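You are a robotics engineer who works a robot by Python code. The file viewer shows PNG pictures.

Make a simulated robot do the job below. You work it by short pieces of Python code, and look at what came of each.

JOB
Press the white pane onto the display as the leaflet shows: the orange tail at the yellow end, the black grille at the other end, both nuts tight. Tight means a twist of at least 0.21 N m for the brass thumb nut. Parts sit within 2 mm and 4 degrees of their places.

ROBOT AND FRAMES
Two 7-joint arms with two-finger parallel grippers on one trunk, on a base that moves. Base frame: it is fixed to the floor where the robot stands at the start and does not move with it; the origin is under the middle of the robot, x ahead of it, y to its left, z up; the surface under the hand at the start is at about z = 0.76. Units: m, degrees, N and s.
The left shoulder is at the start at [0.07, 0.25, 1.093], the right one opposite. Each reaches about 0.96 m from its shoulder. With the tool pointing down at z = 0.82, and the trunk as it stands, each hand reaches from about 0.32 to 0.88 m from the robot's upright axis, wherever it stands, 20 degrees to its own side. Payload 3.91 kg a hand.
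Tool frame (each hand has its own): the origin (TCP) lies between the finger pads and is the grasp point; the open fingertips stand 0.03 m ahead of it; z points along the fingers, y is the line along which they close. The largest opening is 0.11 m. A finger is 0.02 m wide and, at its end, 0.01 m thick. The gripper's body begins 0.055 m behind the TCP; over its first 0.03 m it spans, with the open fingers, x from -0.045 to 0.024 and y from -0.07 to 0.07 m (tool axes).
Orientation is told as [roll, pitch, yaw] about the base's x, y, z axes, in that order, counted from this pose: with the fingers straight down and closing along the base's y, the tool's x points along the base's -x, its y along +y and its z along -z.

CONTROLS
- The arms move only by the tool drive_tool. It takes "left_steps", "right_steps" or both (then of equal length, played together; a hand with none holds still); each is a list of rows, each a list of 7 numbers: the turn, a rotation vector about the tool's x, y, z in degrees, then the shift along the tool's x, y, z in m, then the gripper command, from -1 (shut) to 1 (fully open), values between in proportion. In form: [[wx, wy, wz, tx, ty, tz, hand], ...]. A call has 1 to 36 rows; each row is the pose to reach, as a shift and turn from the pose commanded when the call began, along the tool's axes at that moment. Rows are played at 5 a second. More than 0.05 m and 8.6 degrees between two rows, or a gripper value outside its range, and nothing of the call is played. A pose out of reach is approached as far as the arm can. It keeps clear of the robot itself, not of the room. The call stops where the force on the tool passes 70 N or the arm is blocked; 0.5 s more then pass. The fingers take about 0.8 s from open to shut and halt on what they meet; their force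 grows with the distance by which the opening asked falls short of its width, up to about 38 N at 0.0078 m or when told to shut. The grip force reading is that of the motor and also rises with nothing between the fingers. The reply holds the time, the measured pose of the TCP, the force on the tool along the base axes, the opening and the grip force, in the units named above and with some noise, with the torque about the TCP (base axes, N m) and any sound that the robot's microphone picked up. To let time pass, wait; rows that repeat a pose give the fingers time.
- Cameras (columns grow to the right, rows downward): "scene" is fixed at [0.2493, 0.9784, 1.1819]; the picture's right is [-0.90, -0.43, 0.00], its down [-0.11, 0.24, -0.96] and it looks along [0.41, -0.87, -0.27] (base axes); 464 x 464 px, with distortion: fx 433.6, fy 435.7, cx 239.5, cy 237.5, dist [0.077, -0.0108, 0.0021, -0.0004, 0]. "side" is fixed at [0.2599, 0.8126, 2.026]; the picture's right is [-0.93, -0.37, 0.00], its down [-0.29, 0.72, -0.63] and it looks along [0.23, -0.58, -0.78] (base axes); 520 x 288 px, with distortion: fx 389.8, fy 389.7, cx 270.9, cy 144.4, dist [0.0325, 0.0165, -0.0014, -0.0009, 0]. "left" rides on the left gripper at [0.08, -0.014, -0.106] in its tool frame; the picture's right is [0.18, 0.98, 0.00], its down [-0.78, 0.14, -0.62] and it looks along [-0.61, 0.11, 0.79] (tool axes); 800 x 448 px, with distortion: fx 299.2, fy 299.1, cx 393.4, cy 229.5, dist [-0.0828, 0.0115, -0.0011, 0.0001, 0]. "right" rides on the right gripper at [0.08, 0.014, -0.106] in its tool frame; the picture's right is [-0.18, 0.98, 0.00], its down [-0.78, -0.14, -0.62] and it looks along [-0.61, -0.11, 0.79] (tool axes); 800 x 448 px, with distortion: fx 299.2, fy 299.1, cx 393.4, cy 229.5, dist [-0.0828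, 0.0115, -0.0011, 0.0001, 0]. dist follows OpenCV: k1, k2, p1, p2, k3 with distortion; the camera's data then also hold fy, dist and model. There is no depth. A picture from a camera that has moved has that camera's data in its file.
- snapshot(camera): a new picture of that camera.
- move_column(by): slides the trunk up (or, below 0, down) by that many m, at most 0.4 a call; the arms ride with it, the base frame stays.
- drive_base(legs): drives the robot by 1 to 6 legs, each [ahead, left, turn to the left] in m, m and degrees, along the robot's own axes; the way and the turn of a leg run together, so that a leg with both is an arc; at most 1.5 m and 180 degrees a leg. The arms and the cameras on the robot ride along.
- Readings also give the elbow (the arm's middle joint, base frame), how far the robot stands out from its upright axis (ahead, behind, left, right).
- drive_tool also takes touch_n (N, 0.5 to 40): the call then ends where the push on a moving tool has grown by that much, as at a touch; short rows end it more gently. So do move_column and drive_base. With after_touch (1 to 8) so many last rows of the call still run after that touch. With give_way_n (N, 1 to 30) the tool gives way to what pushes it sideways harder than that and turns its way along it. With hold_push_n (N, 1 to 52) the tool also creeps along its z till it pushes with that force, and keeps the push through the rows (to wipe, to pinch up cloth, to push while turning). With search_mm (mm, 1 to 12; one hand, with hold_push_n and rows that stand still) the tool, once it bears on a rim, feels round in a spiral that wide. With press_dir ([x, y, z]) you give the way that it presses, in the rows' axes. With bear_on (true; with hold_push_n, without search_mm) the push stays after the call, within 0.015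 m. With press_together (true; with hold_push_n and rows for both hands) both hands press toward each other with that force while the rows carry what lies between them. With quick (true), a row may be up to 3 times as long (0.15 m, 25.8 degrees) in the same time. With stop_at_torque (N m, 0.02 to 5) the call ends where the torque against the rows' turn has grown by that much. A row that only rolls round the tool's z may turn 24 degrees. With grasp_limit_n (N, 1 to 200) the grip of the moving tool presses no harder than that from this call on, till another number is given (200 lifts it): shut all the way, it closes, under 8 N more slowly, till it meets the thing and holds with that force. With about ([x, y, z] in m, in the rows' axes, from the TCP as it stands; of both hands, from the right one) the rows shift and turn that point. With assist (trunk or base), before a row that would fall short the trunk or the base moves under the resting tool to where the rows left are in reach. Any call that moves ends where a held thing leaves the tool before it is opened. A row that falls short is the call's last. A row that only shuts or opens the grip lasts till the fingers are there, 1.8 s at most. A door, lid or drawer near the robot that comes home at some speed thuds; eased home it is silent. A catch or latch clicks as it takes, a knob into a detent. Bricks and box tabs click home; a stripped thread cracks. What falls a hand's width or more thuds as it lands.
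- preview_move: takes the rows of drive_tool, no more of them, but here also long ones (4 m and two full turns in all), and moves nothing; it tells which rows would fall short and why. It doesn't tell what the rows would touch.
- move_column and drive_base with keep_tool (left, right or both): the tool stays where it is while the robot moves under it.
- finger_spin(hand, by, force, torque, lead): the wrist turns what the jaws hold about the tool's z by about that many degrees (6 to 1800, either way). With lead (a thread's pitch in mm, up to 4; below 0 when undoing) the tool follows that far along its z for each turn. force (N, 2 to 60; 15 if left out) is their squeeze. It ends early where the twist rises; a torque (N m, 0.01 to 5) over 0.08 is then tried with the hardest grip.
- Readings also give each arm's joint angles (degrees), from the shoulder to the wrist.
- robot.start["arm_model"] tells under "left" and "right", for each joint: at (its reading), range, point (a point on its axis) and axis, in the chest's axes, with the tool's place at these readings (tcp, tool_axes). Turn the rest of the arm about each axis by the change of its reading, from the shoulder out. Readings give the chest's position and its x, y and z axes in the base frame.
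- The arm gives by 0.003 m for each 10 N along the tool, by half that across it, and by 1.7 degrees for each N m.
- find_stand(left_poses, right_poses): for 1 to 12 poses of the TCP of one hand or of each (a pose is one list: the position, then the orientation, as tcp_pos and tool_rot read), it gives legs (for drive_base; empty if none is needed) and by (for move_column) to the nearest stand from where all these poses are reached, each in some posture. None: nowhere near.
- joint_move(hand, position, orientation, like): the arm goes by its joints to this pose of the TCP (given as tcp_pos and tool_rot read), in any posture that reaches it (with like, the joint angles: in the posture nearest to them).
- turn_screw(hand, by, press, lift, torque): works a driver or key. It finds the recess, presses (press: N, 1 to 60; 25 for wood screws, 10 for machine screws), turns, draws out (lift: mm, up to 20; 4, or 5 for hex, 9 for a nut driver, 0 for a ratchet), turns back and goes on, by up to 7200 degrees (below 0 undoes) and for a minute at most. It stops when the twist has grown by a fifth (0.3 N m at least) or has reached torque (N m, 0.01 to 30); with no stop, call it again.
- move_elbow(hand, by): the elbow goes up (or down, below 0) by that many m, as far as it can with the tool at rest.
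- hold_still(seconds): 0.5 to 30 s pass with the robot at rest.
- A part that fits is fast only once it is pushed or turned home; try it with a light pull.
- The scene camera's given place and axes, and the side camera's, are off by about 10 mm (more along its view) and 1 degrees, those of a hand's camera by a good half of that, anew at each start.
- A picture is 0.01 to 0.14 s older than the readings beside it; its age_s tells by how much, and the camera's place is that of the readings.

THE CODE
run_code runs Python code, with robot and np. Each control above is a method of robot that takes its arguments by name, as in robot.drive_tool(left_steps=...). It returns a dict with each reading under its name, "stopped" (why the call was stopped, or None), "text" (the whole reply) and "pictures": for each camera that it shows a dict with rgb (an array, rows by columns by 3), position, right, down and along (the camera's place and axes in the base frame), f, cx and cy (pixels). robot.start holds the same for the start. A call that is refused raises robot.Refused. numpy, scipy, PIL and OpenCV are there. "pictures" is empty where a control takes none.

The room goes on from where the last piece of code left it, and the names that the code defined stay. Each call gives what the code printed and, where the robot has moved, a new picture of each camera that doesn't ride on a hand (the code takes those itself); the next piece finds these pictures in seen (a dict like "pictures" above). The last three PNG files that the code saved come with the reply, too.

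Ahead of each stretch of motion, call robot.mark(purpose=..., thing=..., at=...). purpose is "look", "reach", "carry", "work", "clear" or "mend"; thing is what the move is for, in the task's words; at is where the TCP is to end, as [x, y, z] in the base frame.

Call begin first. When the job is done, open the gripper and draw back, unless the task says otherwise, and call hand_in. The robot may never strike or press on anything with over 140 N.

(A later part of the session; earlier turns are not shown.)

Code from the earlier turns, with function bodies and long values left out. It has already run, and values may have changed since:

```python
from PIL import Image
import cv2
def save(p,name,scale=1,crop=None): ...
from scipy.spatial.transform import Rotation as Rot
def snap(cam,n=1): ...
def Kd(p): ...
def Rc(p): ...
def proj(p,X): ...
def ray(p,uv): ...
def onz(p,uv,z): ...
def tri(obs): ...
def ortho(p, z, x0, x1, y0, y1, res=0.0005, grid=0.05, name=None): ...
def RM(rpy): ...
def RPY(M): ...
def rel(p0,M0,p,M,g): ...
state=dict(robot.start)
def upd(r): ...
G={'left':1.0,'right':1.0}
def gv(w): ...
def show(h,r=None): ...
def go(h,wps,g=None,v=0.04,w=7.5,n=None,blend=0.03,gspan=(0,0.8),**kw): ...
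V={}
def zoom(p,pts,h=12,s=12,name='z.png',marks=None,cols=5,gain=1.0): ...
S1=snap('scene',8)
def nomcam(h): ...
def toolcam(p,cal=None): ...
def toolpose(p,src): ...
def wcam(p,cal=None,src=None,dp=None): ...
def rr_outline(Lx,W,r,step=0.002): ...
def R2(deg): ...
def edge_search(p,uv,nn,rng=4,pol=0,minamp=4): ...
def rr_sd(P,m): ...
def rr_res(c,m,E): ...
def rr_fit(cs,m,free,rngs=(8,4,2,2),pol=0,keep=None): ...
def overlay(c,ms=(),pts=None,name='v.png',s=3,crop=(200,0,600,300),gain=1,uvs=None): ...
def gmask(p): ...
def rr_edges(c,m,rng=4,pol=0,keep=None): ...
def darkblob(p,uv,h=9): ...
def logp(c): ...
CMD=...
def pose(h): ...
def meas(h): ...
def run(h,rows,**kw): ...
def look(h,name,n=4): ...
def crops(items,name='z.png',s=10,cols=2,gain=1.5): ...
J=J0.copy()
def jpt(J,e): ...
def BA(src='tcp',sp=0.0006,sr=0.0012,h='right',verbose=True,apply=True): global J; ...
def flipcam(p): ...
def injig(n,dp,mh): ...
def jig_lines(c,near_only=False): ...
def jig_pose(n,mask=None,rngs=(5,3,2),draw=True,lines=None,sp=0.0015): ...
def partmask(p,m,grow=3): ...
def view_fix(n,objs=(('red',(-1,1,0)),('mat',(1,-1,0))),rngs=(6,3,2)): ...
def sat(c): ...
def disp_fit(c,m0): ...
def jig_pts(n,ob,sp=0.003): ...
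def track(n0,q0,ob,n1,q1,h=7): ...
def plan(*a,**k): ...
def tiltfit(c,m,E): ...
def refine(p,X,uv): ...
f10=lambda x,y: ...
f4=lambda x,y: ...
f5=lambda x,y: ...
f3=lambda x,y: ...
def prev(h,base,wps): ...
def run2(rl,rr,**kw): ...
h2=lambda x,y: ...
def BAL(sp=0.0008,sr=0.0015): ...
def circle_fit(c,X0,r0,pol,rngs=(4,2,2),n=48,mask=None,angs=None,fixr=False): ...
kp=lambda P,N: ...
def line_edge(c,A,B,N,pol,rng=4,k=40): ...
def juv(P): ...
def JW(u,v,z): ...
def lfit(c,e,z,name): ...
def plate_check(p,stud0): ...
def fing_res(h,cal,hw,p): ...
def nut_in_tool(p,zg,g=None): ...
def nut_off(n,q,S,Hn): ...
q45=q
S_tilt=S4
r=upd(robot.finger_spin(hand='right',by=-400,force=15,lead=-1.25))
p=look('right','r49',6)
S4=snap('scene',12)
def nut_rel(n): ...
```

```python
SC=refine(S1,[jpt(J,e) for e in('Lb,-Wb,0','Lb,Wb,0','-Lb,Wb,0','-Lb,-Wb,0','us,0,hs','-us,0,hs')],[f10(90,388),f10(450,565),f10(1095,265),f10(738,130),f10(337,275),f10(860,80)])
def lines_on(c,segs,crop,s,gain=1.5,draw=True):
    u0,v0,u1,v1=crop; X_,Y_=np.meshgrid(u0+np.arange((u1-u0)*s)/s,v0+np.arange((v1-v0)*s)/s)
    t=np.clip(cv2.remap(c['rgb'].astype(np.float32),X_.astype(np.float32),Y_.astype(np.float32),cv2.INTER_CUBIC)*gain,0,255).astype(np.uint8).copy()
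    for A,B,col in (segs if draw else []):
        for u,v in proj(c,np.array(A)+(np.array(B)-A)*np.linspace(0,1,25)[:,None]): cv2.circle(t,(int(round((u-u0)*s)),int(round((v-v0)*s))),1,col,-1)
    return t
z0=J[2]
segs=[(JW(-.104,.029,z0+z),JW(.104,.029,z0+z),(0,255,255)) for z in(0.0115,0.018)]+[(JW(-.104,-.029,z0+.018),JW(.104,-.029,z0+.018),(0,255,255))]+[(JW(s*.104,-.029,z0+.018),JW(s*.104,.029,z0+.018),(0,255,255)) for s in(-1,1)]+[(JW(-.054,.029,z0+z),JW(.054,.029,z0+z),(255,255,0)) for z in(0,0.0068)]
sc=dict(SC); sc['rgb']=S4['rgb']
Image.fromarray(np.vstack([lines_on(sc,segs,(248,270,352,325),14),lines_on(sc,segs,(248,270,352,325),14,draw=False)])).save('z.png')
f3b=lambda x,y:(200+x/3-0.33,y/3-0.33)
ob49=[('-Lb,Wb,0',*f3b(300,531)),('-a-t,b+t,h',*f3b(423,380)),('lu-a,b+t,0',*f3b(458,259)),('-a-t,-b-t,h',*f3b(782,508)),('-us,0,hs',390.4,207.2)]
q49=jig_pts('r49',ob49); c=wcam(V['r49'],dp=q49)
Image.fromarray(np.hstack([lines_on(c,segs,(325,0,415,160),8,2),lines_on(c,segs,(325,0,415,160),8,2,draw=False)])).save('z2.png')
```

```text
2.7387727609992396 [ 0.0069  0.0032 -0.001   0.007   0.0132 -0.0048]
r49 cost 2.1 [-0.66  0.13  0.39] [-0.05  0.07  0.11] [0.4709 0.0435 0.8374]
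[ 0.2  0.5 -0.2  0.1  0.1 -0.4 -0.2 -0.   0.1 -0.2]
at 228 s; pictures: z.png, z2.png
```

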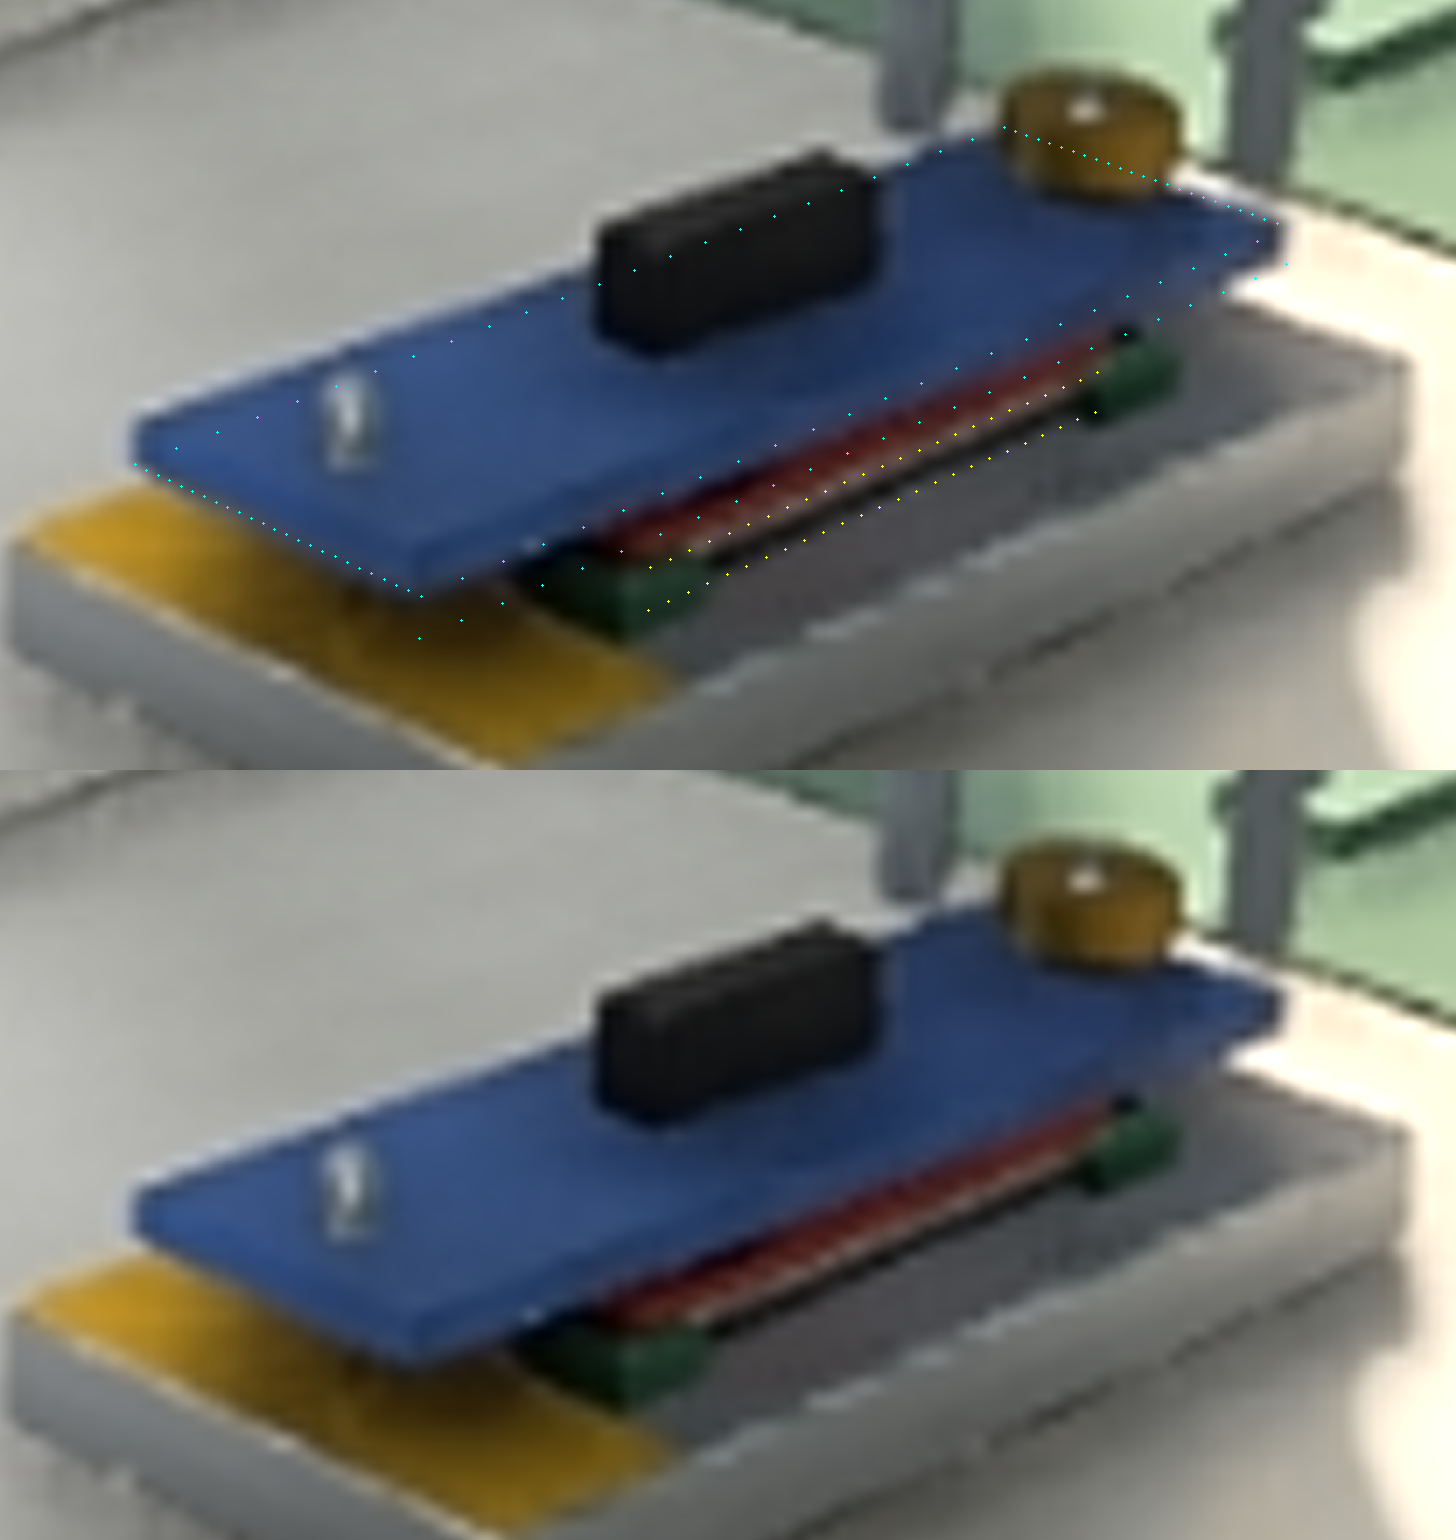

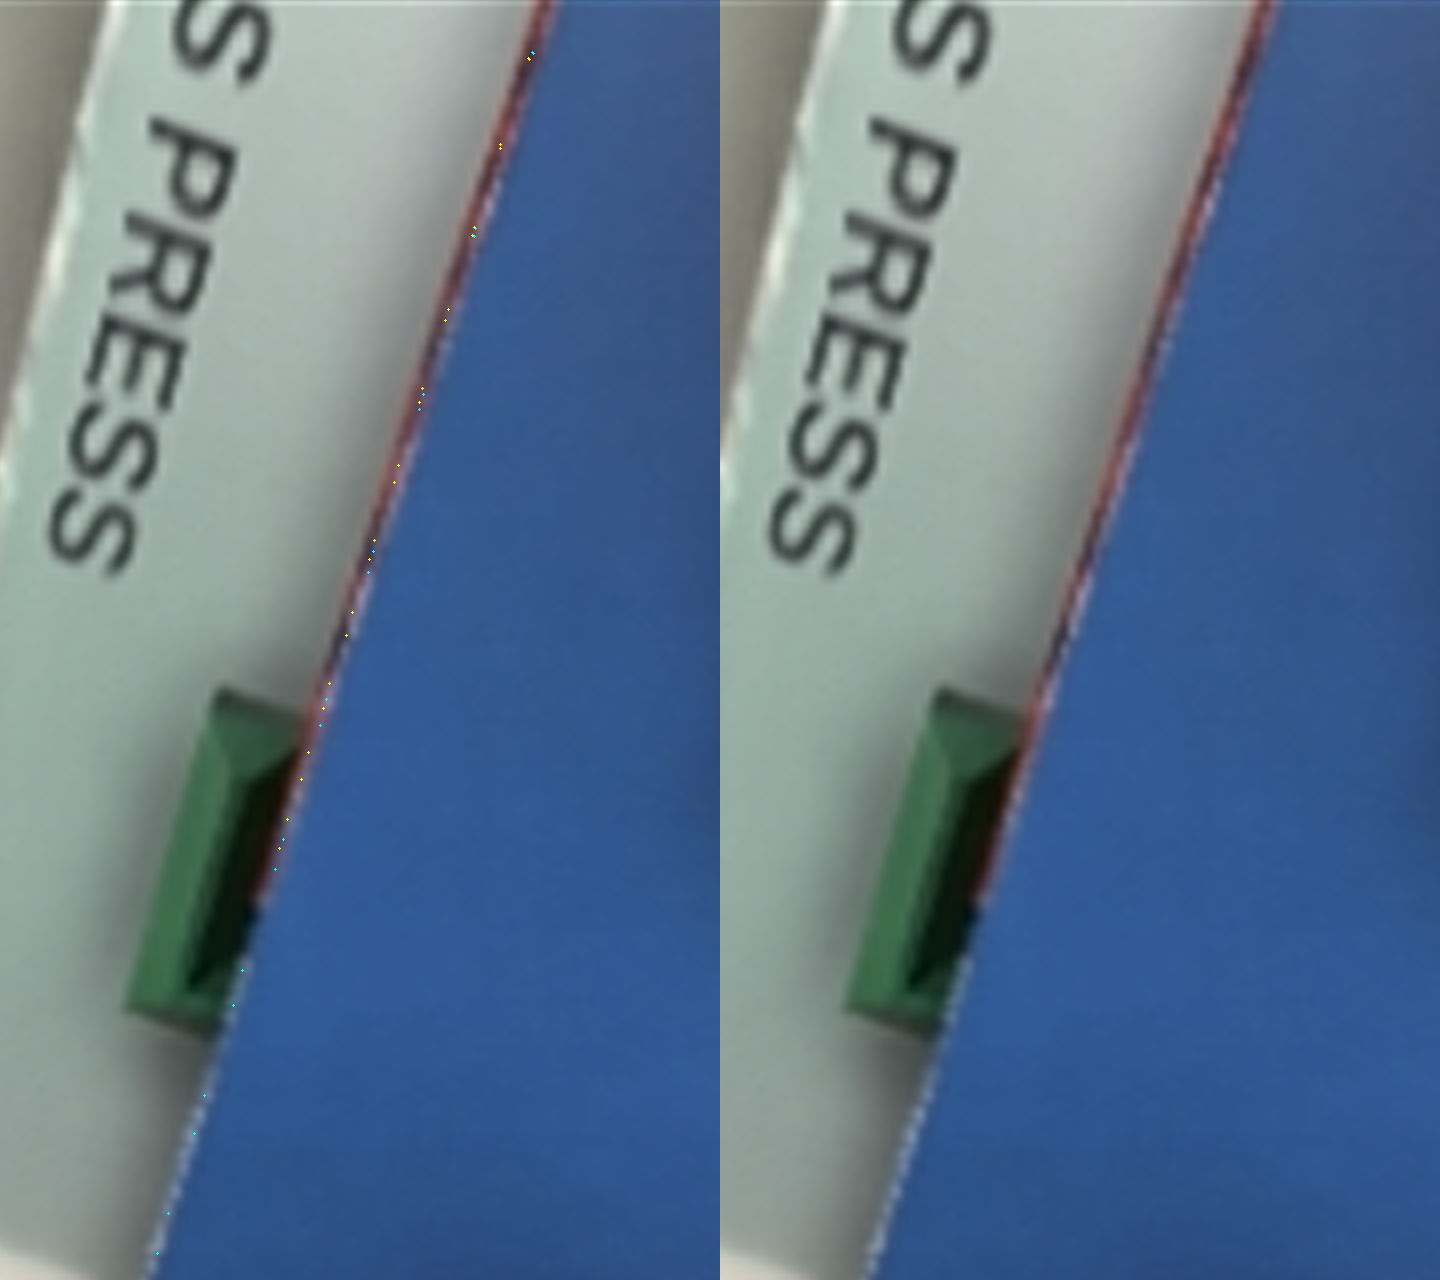

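```python
f4b=lambda x,y:(240+x/4-0.375,y/4-0.375)
ob47=[('-Lb,-Wb,0',*f4b(974,595)),('lu-a,-b-t,0',*f4b(611,319)),('-a-t,-b-t,h',*f4b(711,458)),('-Lb,Wb,0',*f4b(461,956)),('-us,0,hs',391.0,209.4)]
ob48=[('-Lb,-Wb,0',*f4b(971,719)),('lu-a,-b-t,0',*f4b(757,349)),('-a-t,-b-t,h',*f4b(805,514)),('-a-t,b+t,h',*f4b(323,684)),('-us,0,hs',390.5,210.0)]
q47=jig_pts('r47',ob47); q48=jig_pts('r48',ob48)
c47=wcam(V['r47'],dp=q47); c48=wcam(V['r48'],dp=q48); c49=wcam(V['r49'],dp=q49); c45=wcam(V['r45'],dp=q45)
def orthoJ(c,z,u0,u1,v0,v1,res=0.0001,gain=2):
    U,Vv=np.meshgrid(np.arange(u0,u1,res),np.arange(v1,v0,-res)); P=np.c_[U.ravel(),Vv.ravel()]@R2(J[3]).T+J[:2]
    uv=proj(c,np.c_[P,np.full(len(P),J[2]+z)]).astype(np.float32)
    t=np.clip(cv2.remap(c['rgb'].astype(np.float32),uv[:,0].reshape(U.shape),uv[:,1].reshape(U.shape),cv2.INTER_CUBIC)*gain,0,255).astype(np.uint8).copy()
    P,N=rr_outline(0.122,0.058,0.0073,0.002)
    for u,v in P: cv2.circle(t,(int(round((u-u0)/res)),int(round((v1-v)/res))),1,(0,255,255),-1)
    return t
Image.fromarray(np.vstack([orthoJ(c49,0.011,-0.11,-0.005,0.02,0.04,0.00007),orthoJ(c45,0.018,-0.11,-0.005,0.02,0.04,0.00007),orthoJ(c47,0.011,-0.11,-0.005,-0.04,-0.02,0.00007,3),orthoJ(c48,0.018,-0.11,-0.005,-0.04,-0.02,0.00007,3)])).save('z.png')
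for c_ in(c45,c47,c48,c49): print(juv(c_['position']).round(4))
```

```text
r47 cost 4.1 [ 0.34 -0.03  0.64] [-0.05  0.12 -0.02] [0.4714 0.0431 0.8353]
[-0.4  0.6 -0.3 -0.2  0.4 -0.2  0.3  0.4  0.1 -0.4]
r48 cost 4.2 [-0.    0.6   0.43] [ 0.07  0.12 -0.13] [0.4713 0.0431 0.8347]
[-0.5  0.   0.2  0.1  0.4  0.  -0.6  0.3  0.3 -0.4]
[-0.0071 -0.0164]
[-0.0247 -0.0551]
[-0.0096 -0.0296]
[-0.0087  0.0305]
at 228 s; pictures: z.png
```

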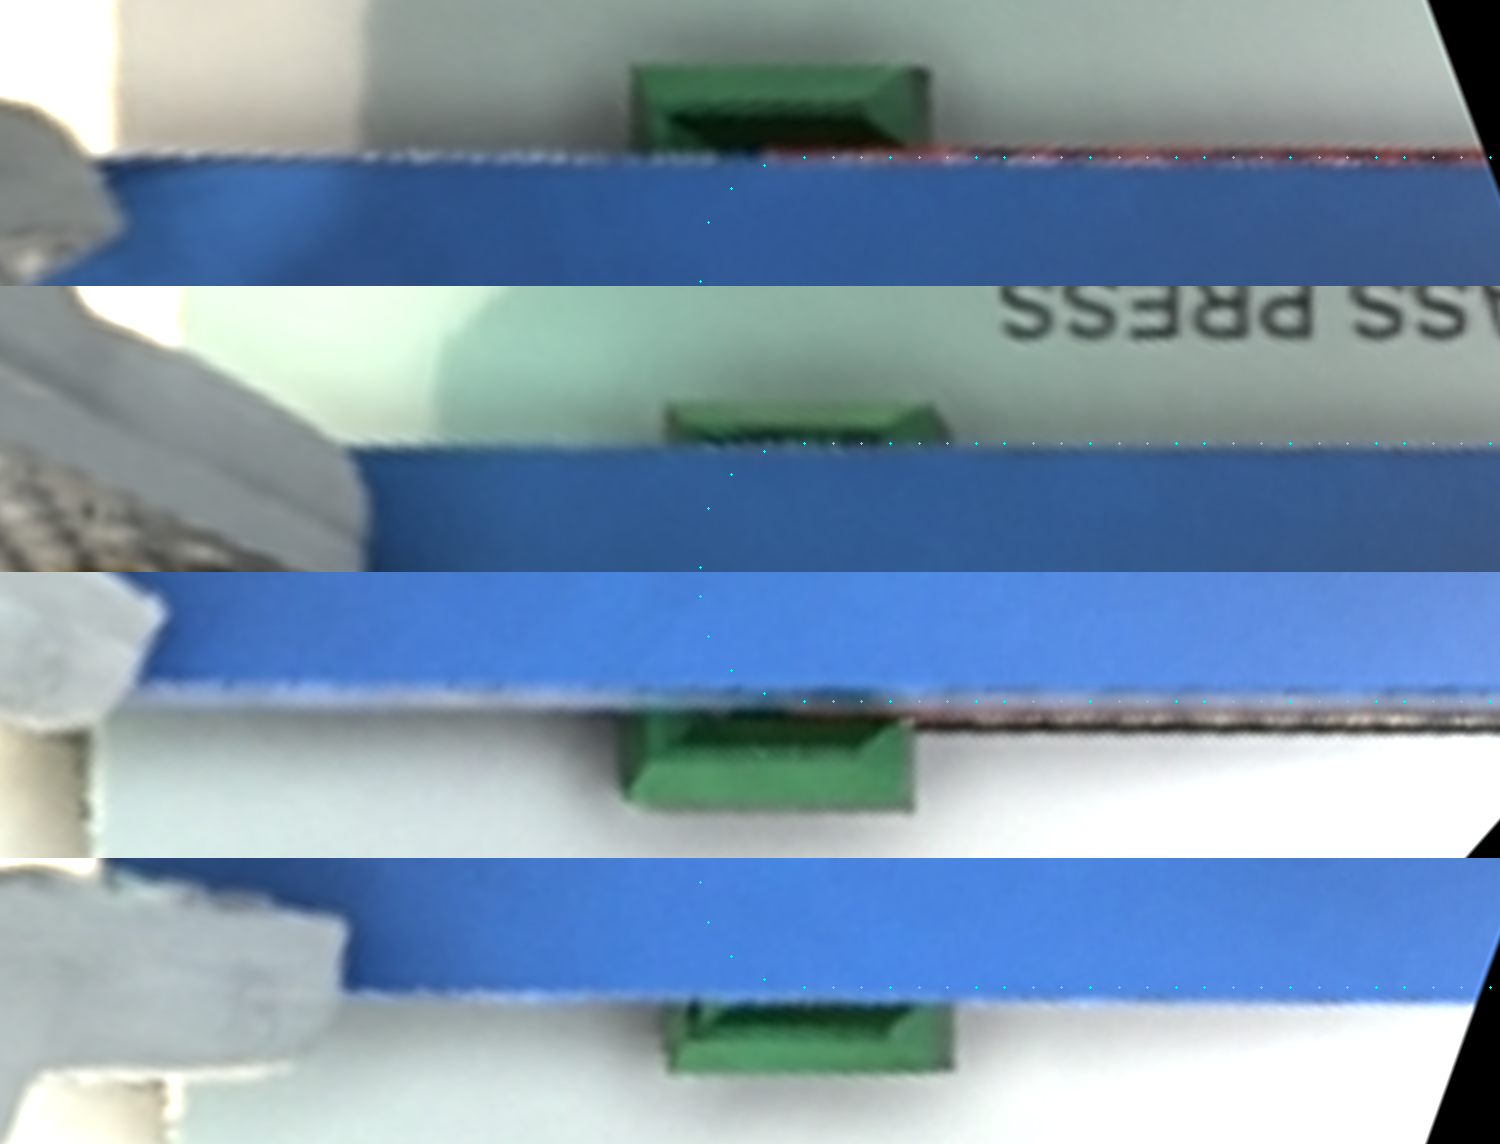

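```python
S_half=S4
r=upd(robot.finger_spin(hand='right',by=-135,force=15,lead=-1.25)); show('right',r); print({k:v for k,v in r.items() if k not in robot.start})
CMD['right']=meas('right'); G['right']=gv(state['right_opening'])
p=look('right','r50',8); save(p,'r.png',2); nut_rel('r50')
S4=snap('scene',12)
crops([(S_half,(245,265,355,335)),(S4,(245,265,355,335))],s=10,cols=1,gain=1.6)
```

```text
t 233.7 stopped: None | right [0.4691, 0.0418, 0.8397] [-0.7, 0.0, 53.8] F [-0.3, -0.8, 0.2] T [0.01, 0.04, 0.03] open 0.0445 gf 0.1 J [86.1, 8.1, -113.0, 116.6, -105.4, 71.3, -137.1] []
{'left_mean force': [0.23, -0.18, -0.09], 'right_mean force': [1.21, 0.17, -2.63], 'fingers rolled': -135.0, 'strokes': 2}
r50 cam [0.4714 0.0437 0.839 ] [-0.65 -0.13 53.74] cmd [0.4703 0.0428 0.8393] [-0.68 -0.07 53.77] avg [0.4703 0.0428 0.8393]
circle [-0.00036  0.00038  0.0031 ] 30
circle [0.00044 0.00016 0.0146 ] 60
r50 stud in tool [-0.0004  0.0004 -0.024 ] nut top below stud top by mm 1.06
at 234 s; pictures: scene, side, r.png, z.png
```

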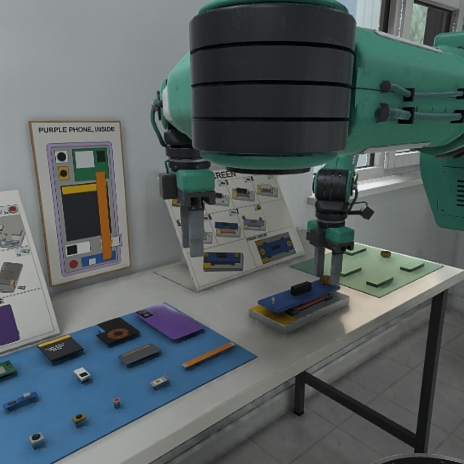

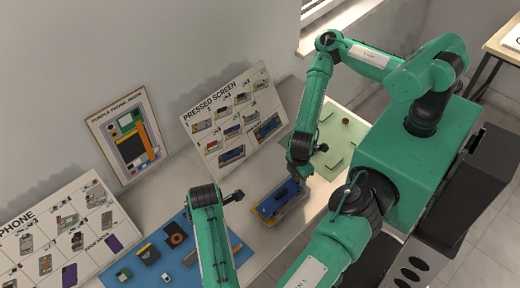

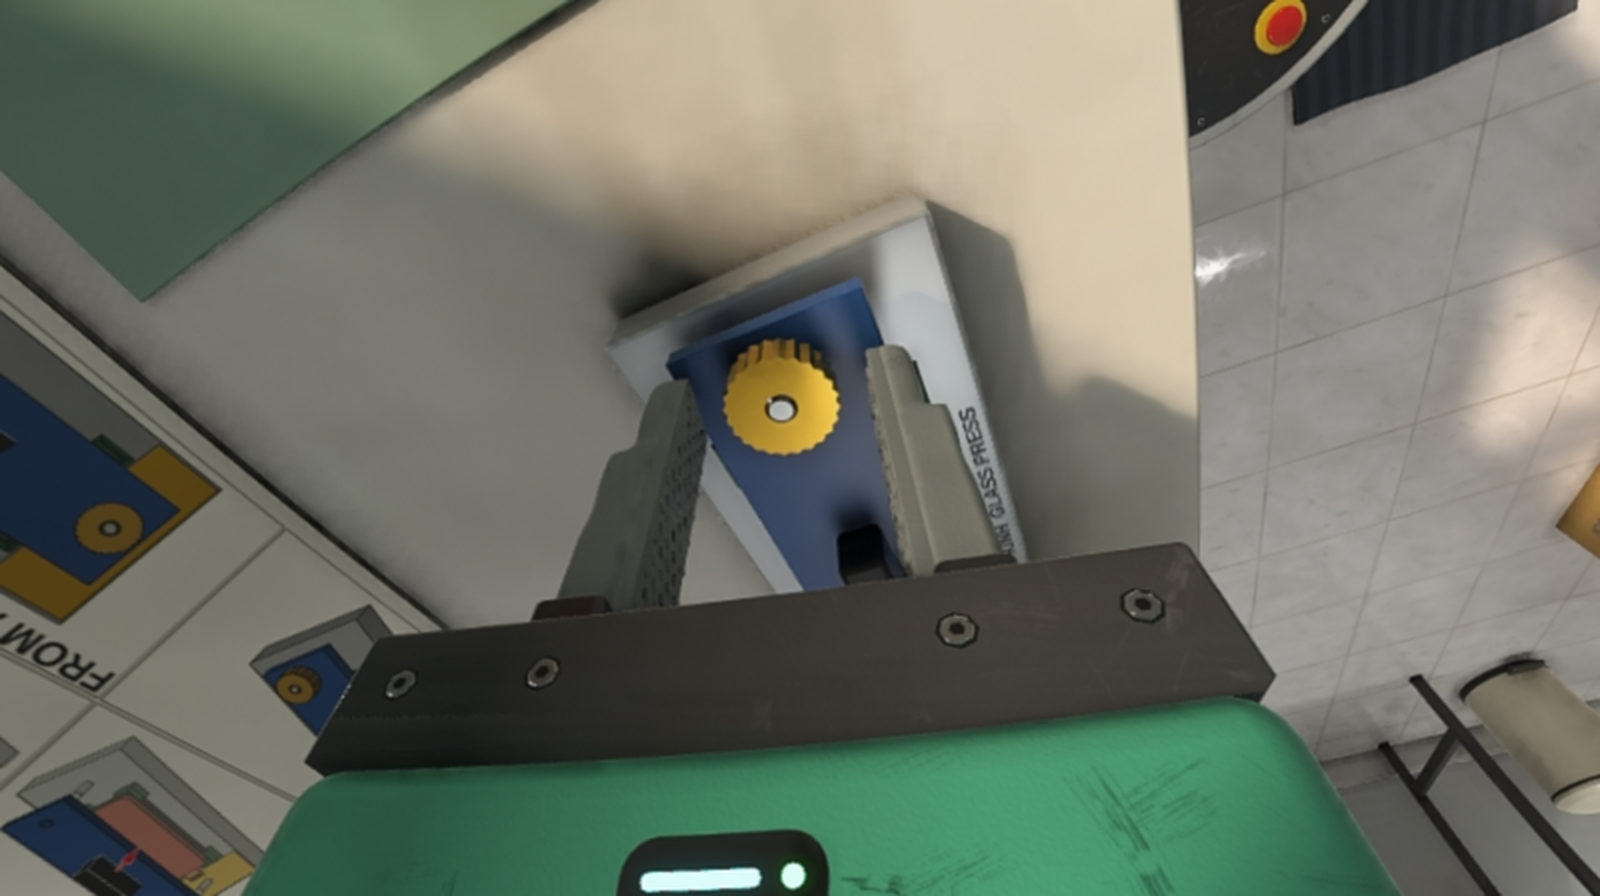

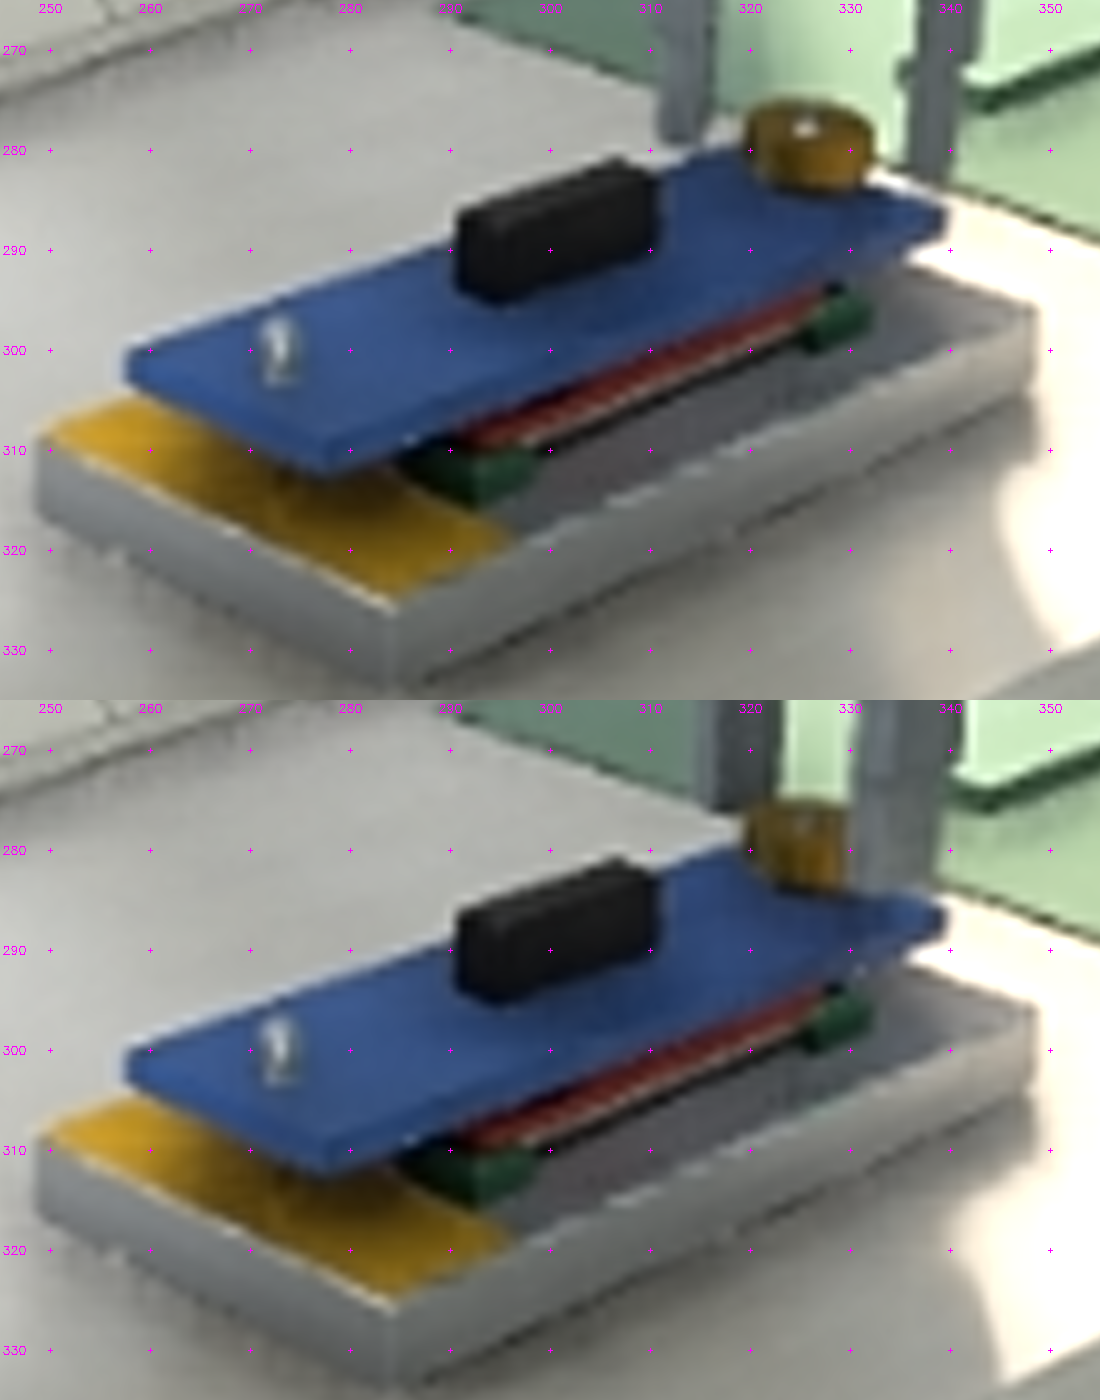

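```python
vdir=np.r_[R2(J[3])@[0,1],0]
e_t=RPY(Rot.from_rotvec(-2.2*vdir,degrees=True).as_matrix()@RM([0,0,J[3]]))
tg=JW(0.010,0,0.836)
robot.mark(purpose='mend',thing='blue plate',at=[float(v) for v in tg])
CMD['right']=(np.array([0.4709,0.0424,0.8393]),CMD['right'][1])
rows=plan('right',[[*JW(-0.05,0,0.841),0,0,J[3]-3],[*tg,*e_t]],v=0.025,blend=0.02)
pv=robot.preview_move(right_steps=rows); print(pv['text'])
r=run('right',rows)
p=look('right','r51',8); save(p,'r.png',4,(220,0,560,320))
c=wcam(p); print([(e_,proj(c,jpt(J,e_)).round(1).tolist()) for e_ in('-a-t,b+t,h','lu-a,b+t,h','-a-t,-b-t,h','lu-a,-b-t,h','a+t,-b-t,h','a+t,b+t,h','uy,-wy,0','us,0,hs')])
```

```text
every row is in reach
t 235.2 stopped: None | right [0.5069, 0.1325, 0.8365] [-0.1, -2.2, 67.0] F [1.0, -0.8, 0.4] T [0.01, 0.03, 0.01] open 0.0445 gf 0.2 J [84.5, -3.7, -110.3, 102.9, -101.6, 70.0, -152.9] []
{"right joints allow a turn about the tool's z of": [350.0, -20.0]}
r51 cam [0.5091 0.134  0.8357] [-0.07 -2.24 67.03] cmd [0.5091 0.1332 0.836 ] [ 0.   -2.2  67.23] avg [0.5084 0.1332 0.8361]
[('-a-t,b+t,h', [[436.8, 6.3]]), ('lu-a,b+t,h', [[441.5, 57.2]]), ('-a-t,-b-t,h', [[278.1, 43.1]]), ('lu-a,-b-t,h', [[294.5, 88.4]]), ('a+t,-b-t,h', [[356.5, 255.2]]), ('a+t,b+t,h', [[456.4, 241.2]]), ('uy,-wy,0', [[338.8, 252.8]]), ('us,0,hs', [[411.9, 299.8]])]
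at 235 s; pictures: scene, side, r.png
```

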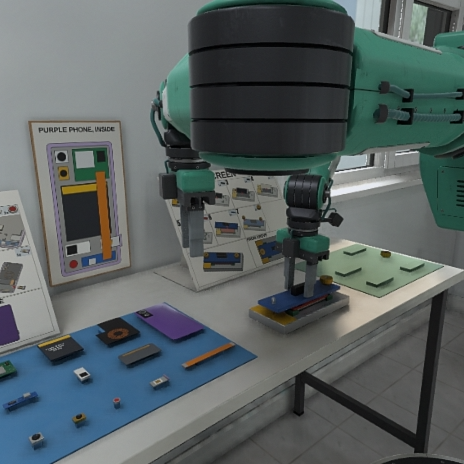

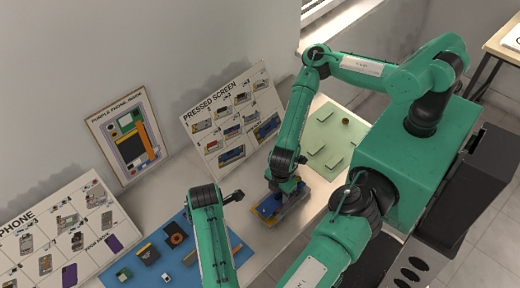

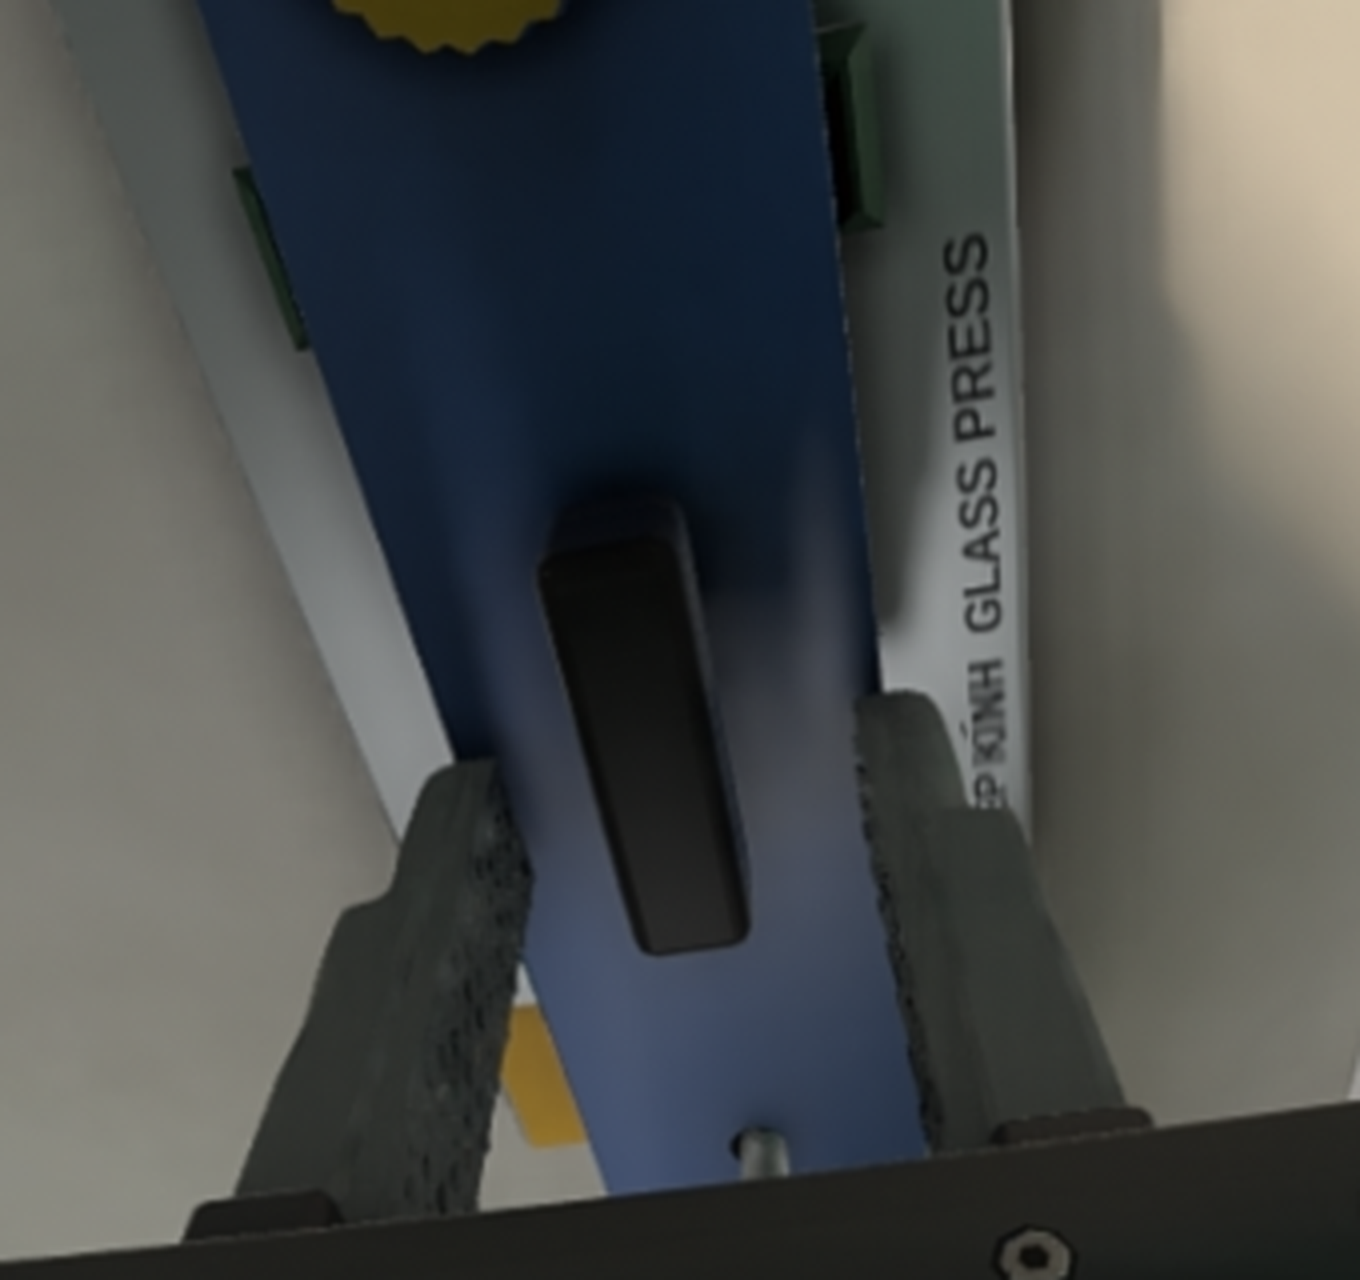

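```python
p=look('right','r52',8); save(p,'a.png',2)
crops([(p,(220,0,520,200))],'b.png',s=4,cols=1,gain=1.4)
S4=snap('scene',12); crops([(S4,(245,265,355,335))],'c.png',s=10,cols=1,gain=1.6)
```

```text
r52 cam [0.5091 0.134  0.8357] [-0.07 -2.24 67.03] cmd [0.5091 0.1332 0.836 ] [ 0.   -2.2  67.23] avg [0.5084 0.1332 0.8361]
at 235 s; pictures: a.png, b.png, c.png
```

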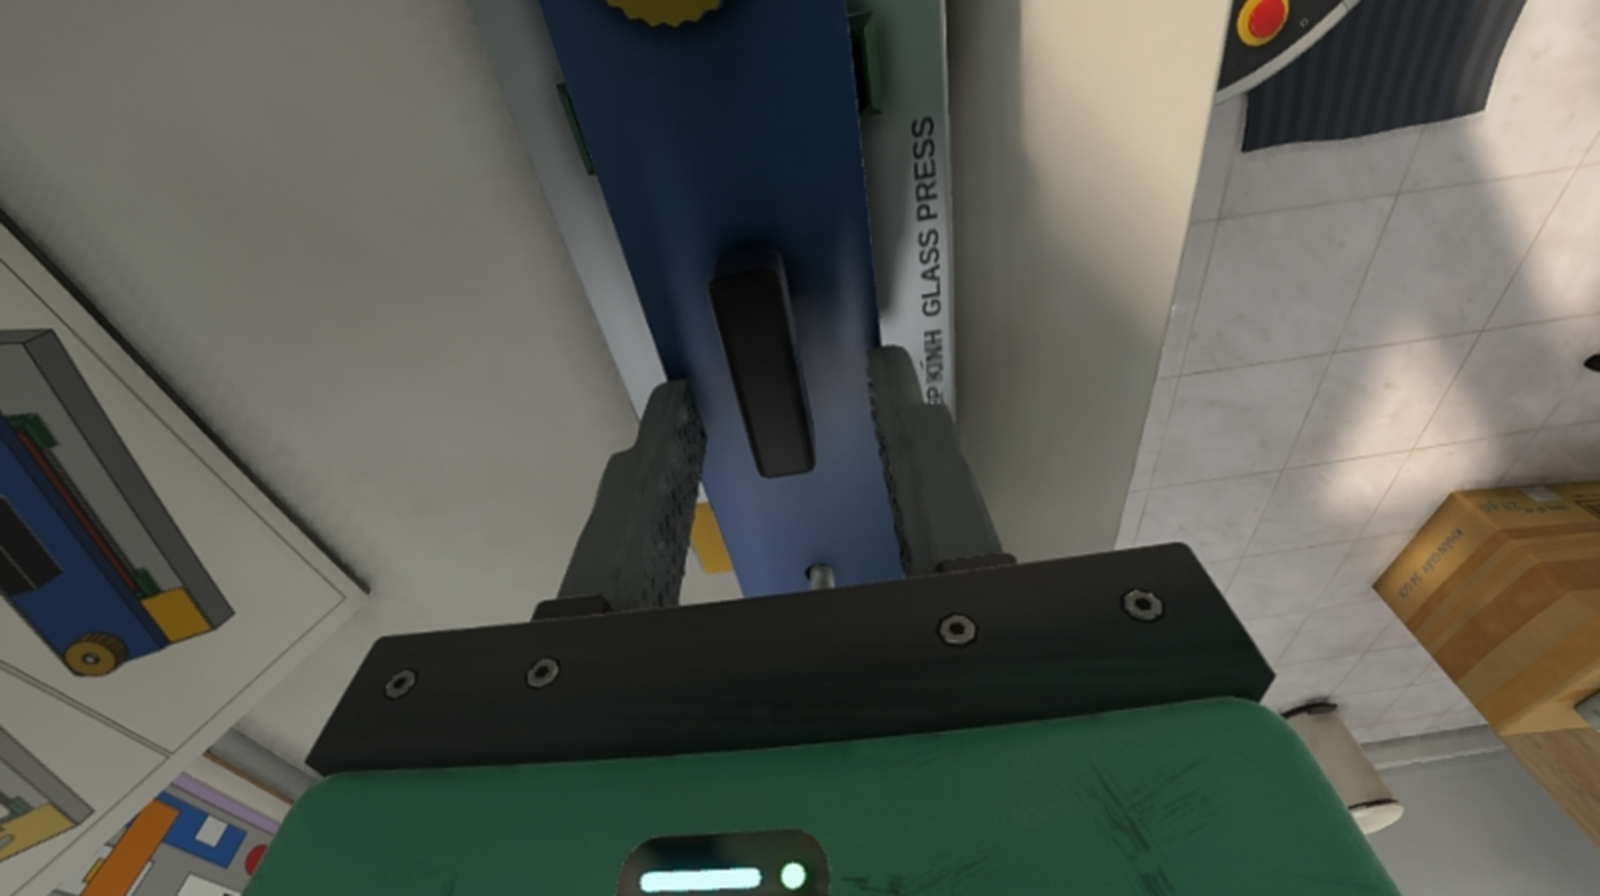

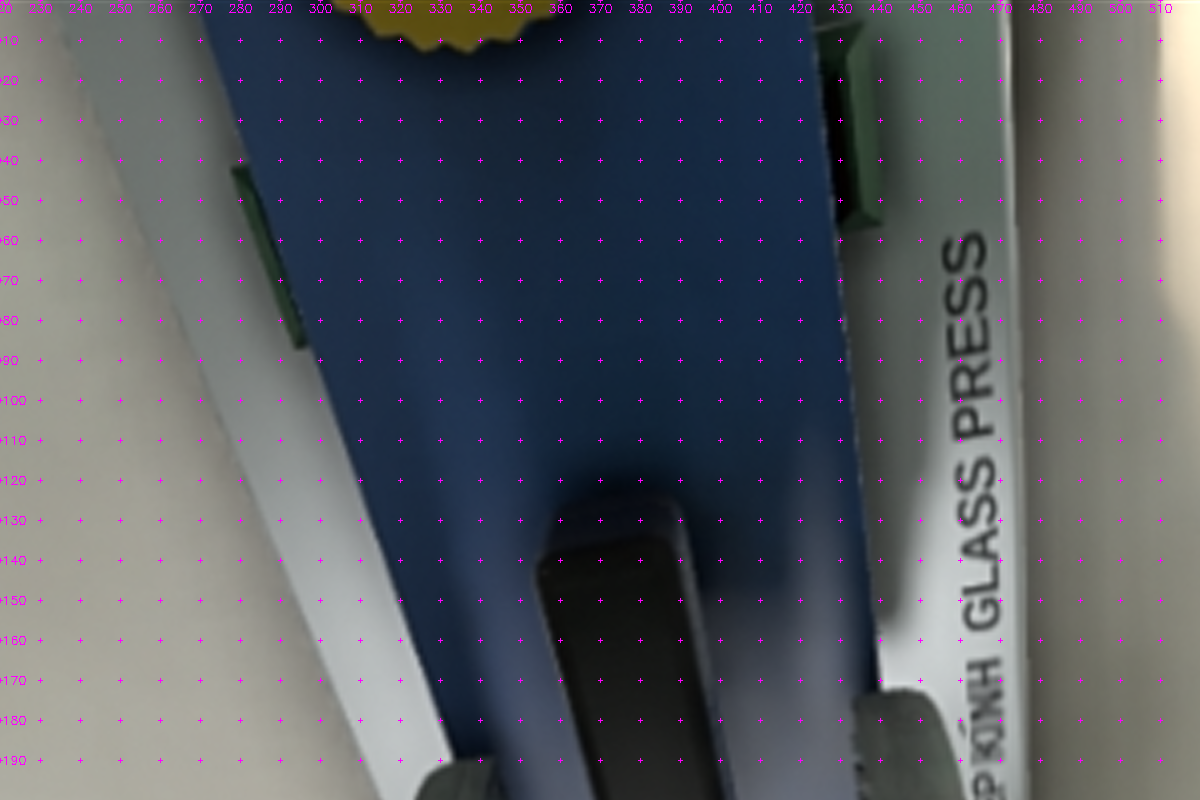

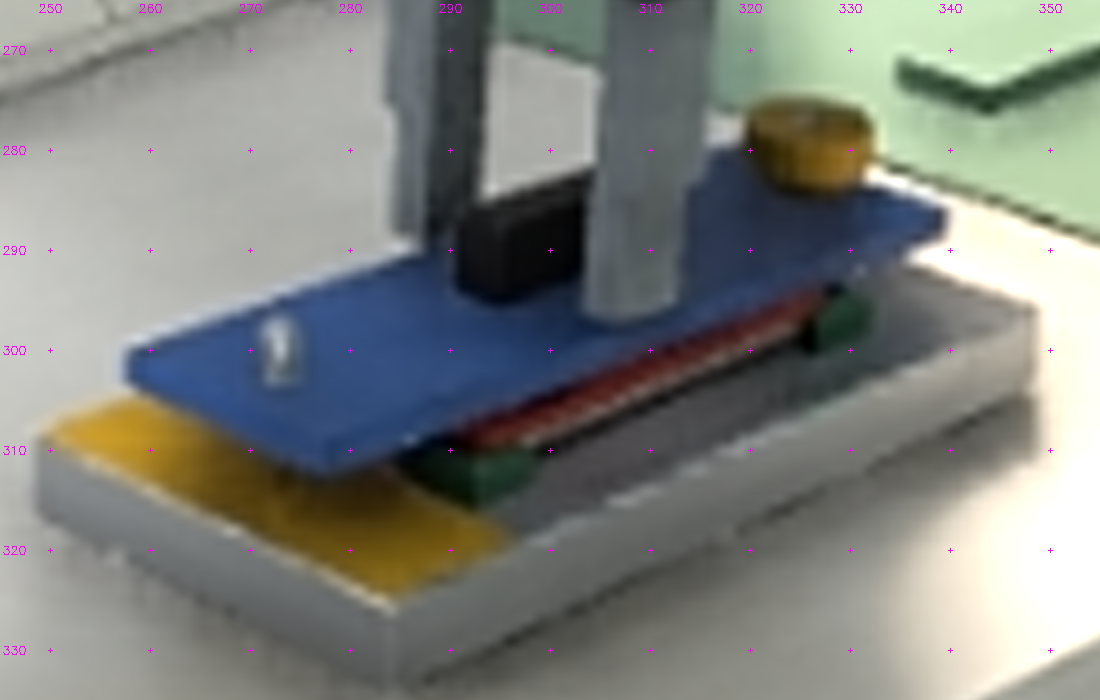

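```python
ob=[('-a-t,b+t,h',220+864/4,22/4),('lu-a,b+t,h',220+884/4,226/4),('-a-t,-b-t,h',220+232/4,171/4),('lu-a,-b-t,h',220+297/4,351/4)]
q=jig_pts('r52',ob)
print('tool uv',juv(V['r52']['tcp']+q[:3]), 'cmd uv',juv(CMD['right'][0]), vdir)
fc=flipcam(V['r52'])
crops([(V['r52'],(330,110,450,310))],'b.png',s=6,cols=1,gain=2.0)
for z in (-0.013,-0.015,-0.017):
    print(z,onz(fc,[(354.5,141),(389.5,134),(381,238),(407,235)],z).round(4).tolist())
```

```text
r52 cost 0.2 [-0.03  0.24  0.53] [-0.    0.   -0.06] [0.5084 0.1335 0.8366]
[ 0.1  0.1 -0.  -0.1 -0.1 -0.1  0.   0. ]
tool uv [0.00994049 0.00081453] cmd uv [0.01 0.  ] [-0.92205177  0.38706657  0.        ]
-0.013 [[0.0399, 0.0074, -0.013], [0.0401, -0.0073, -0.013], [-0.0124, 0.0074, -0.013], [-0.0129, -0.006, -0.013]]
-0.015 [[0.0392, 0.0078, -0.015], [0.0394, -0.0071, -0.015], [-0.014, 0.0078, -0.015], [-0.0145, -0.0058, -0.015]]
-0.017 [[0.0385, 0.0082, -0.017], [0.0387, -0.007, -0.017], [-0.0156, 0.0082, -0.017], [-0.0161, -0.0056, -0.017]]
at 235 s; pictures: b.png
```

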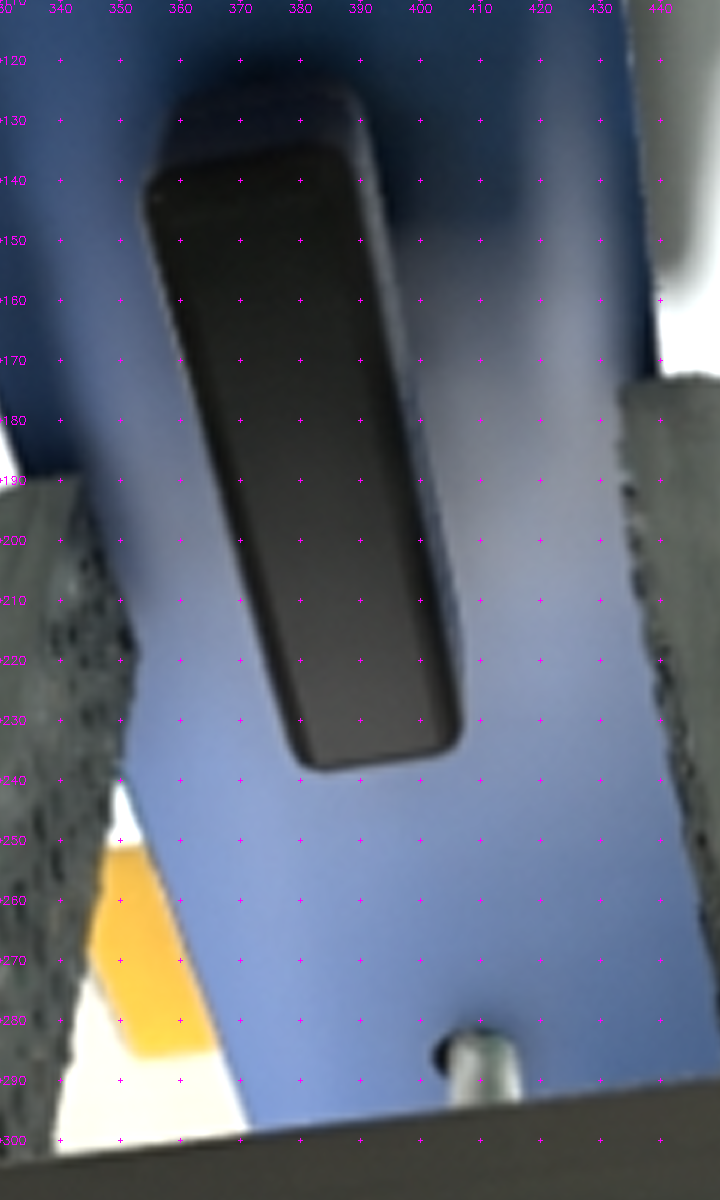

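```python
robot.mark(purpose='mend',thing='blue plate',at=[0.5091,0.1332,0.836])
r=run('right',[[0,0,0,0,0,0,-1]],grasp_limit_n=12)
p=look('right','r53',6)
crops([(V['r52'],(330,110,450,310)),(p,(330,110,450,310))],'b.png',s=6,cols=2,gain=2.0)
S4=snap('scene',12); crops([(S4,(245,265,355,335))],'c.png',s=10,cols=1,gain=1.6)
```

```text
t 237.6 stopped: None | right [0.507, 0.1327, 0.8367] [-0.2, -2.2, 67.0] F [1.9, 0.3, -0.5] T [0.02, -0.09, 0.0] open 0.0158 gf 11.2 J [84.5, -3.7, -110.3, 103.0, -101.8, 70.0, -152.8] []
{'left_mean force': [0.06, 0.06, -0.06], 'right_mean force': [0.31, 0.14, 0.07], "right joints allow a turn about the tool's z of": [350.0, -20.0]}
r53 cam [0.5083 0.1348 0.8368] [-0.17 -2.3  67.1 ] cmd [0.5091 0.1332 0.836 ] [ 0.   -2.2  67.23] avg [0.5082 0.1336 0.8365]
at 238 s; pictures: scene, side, b.png, c.png
```

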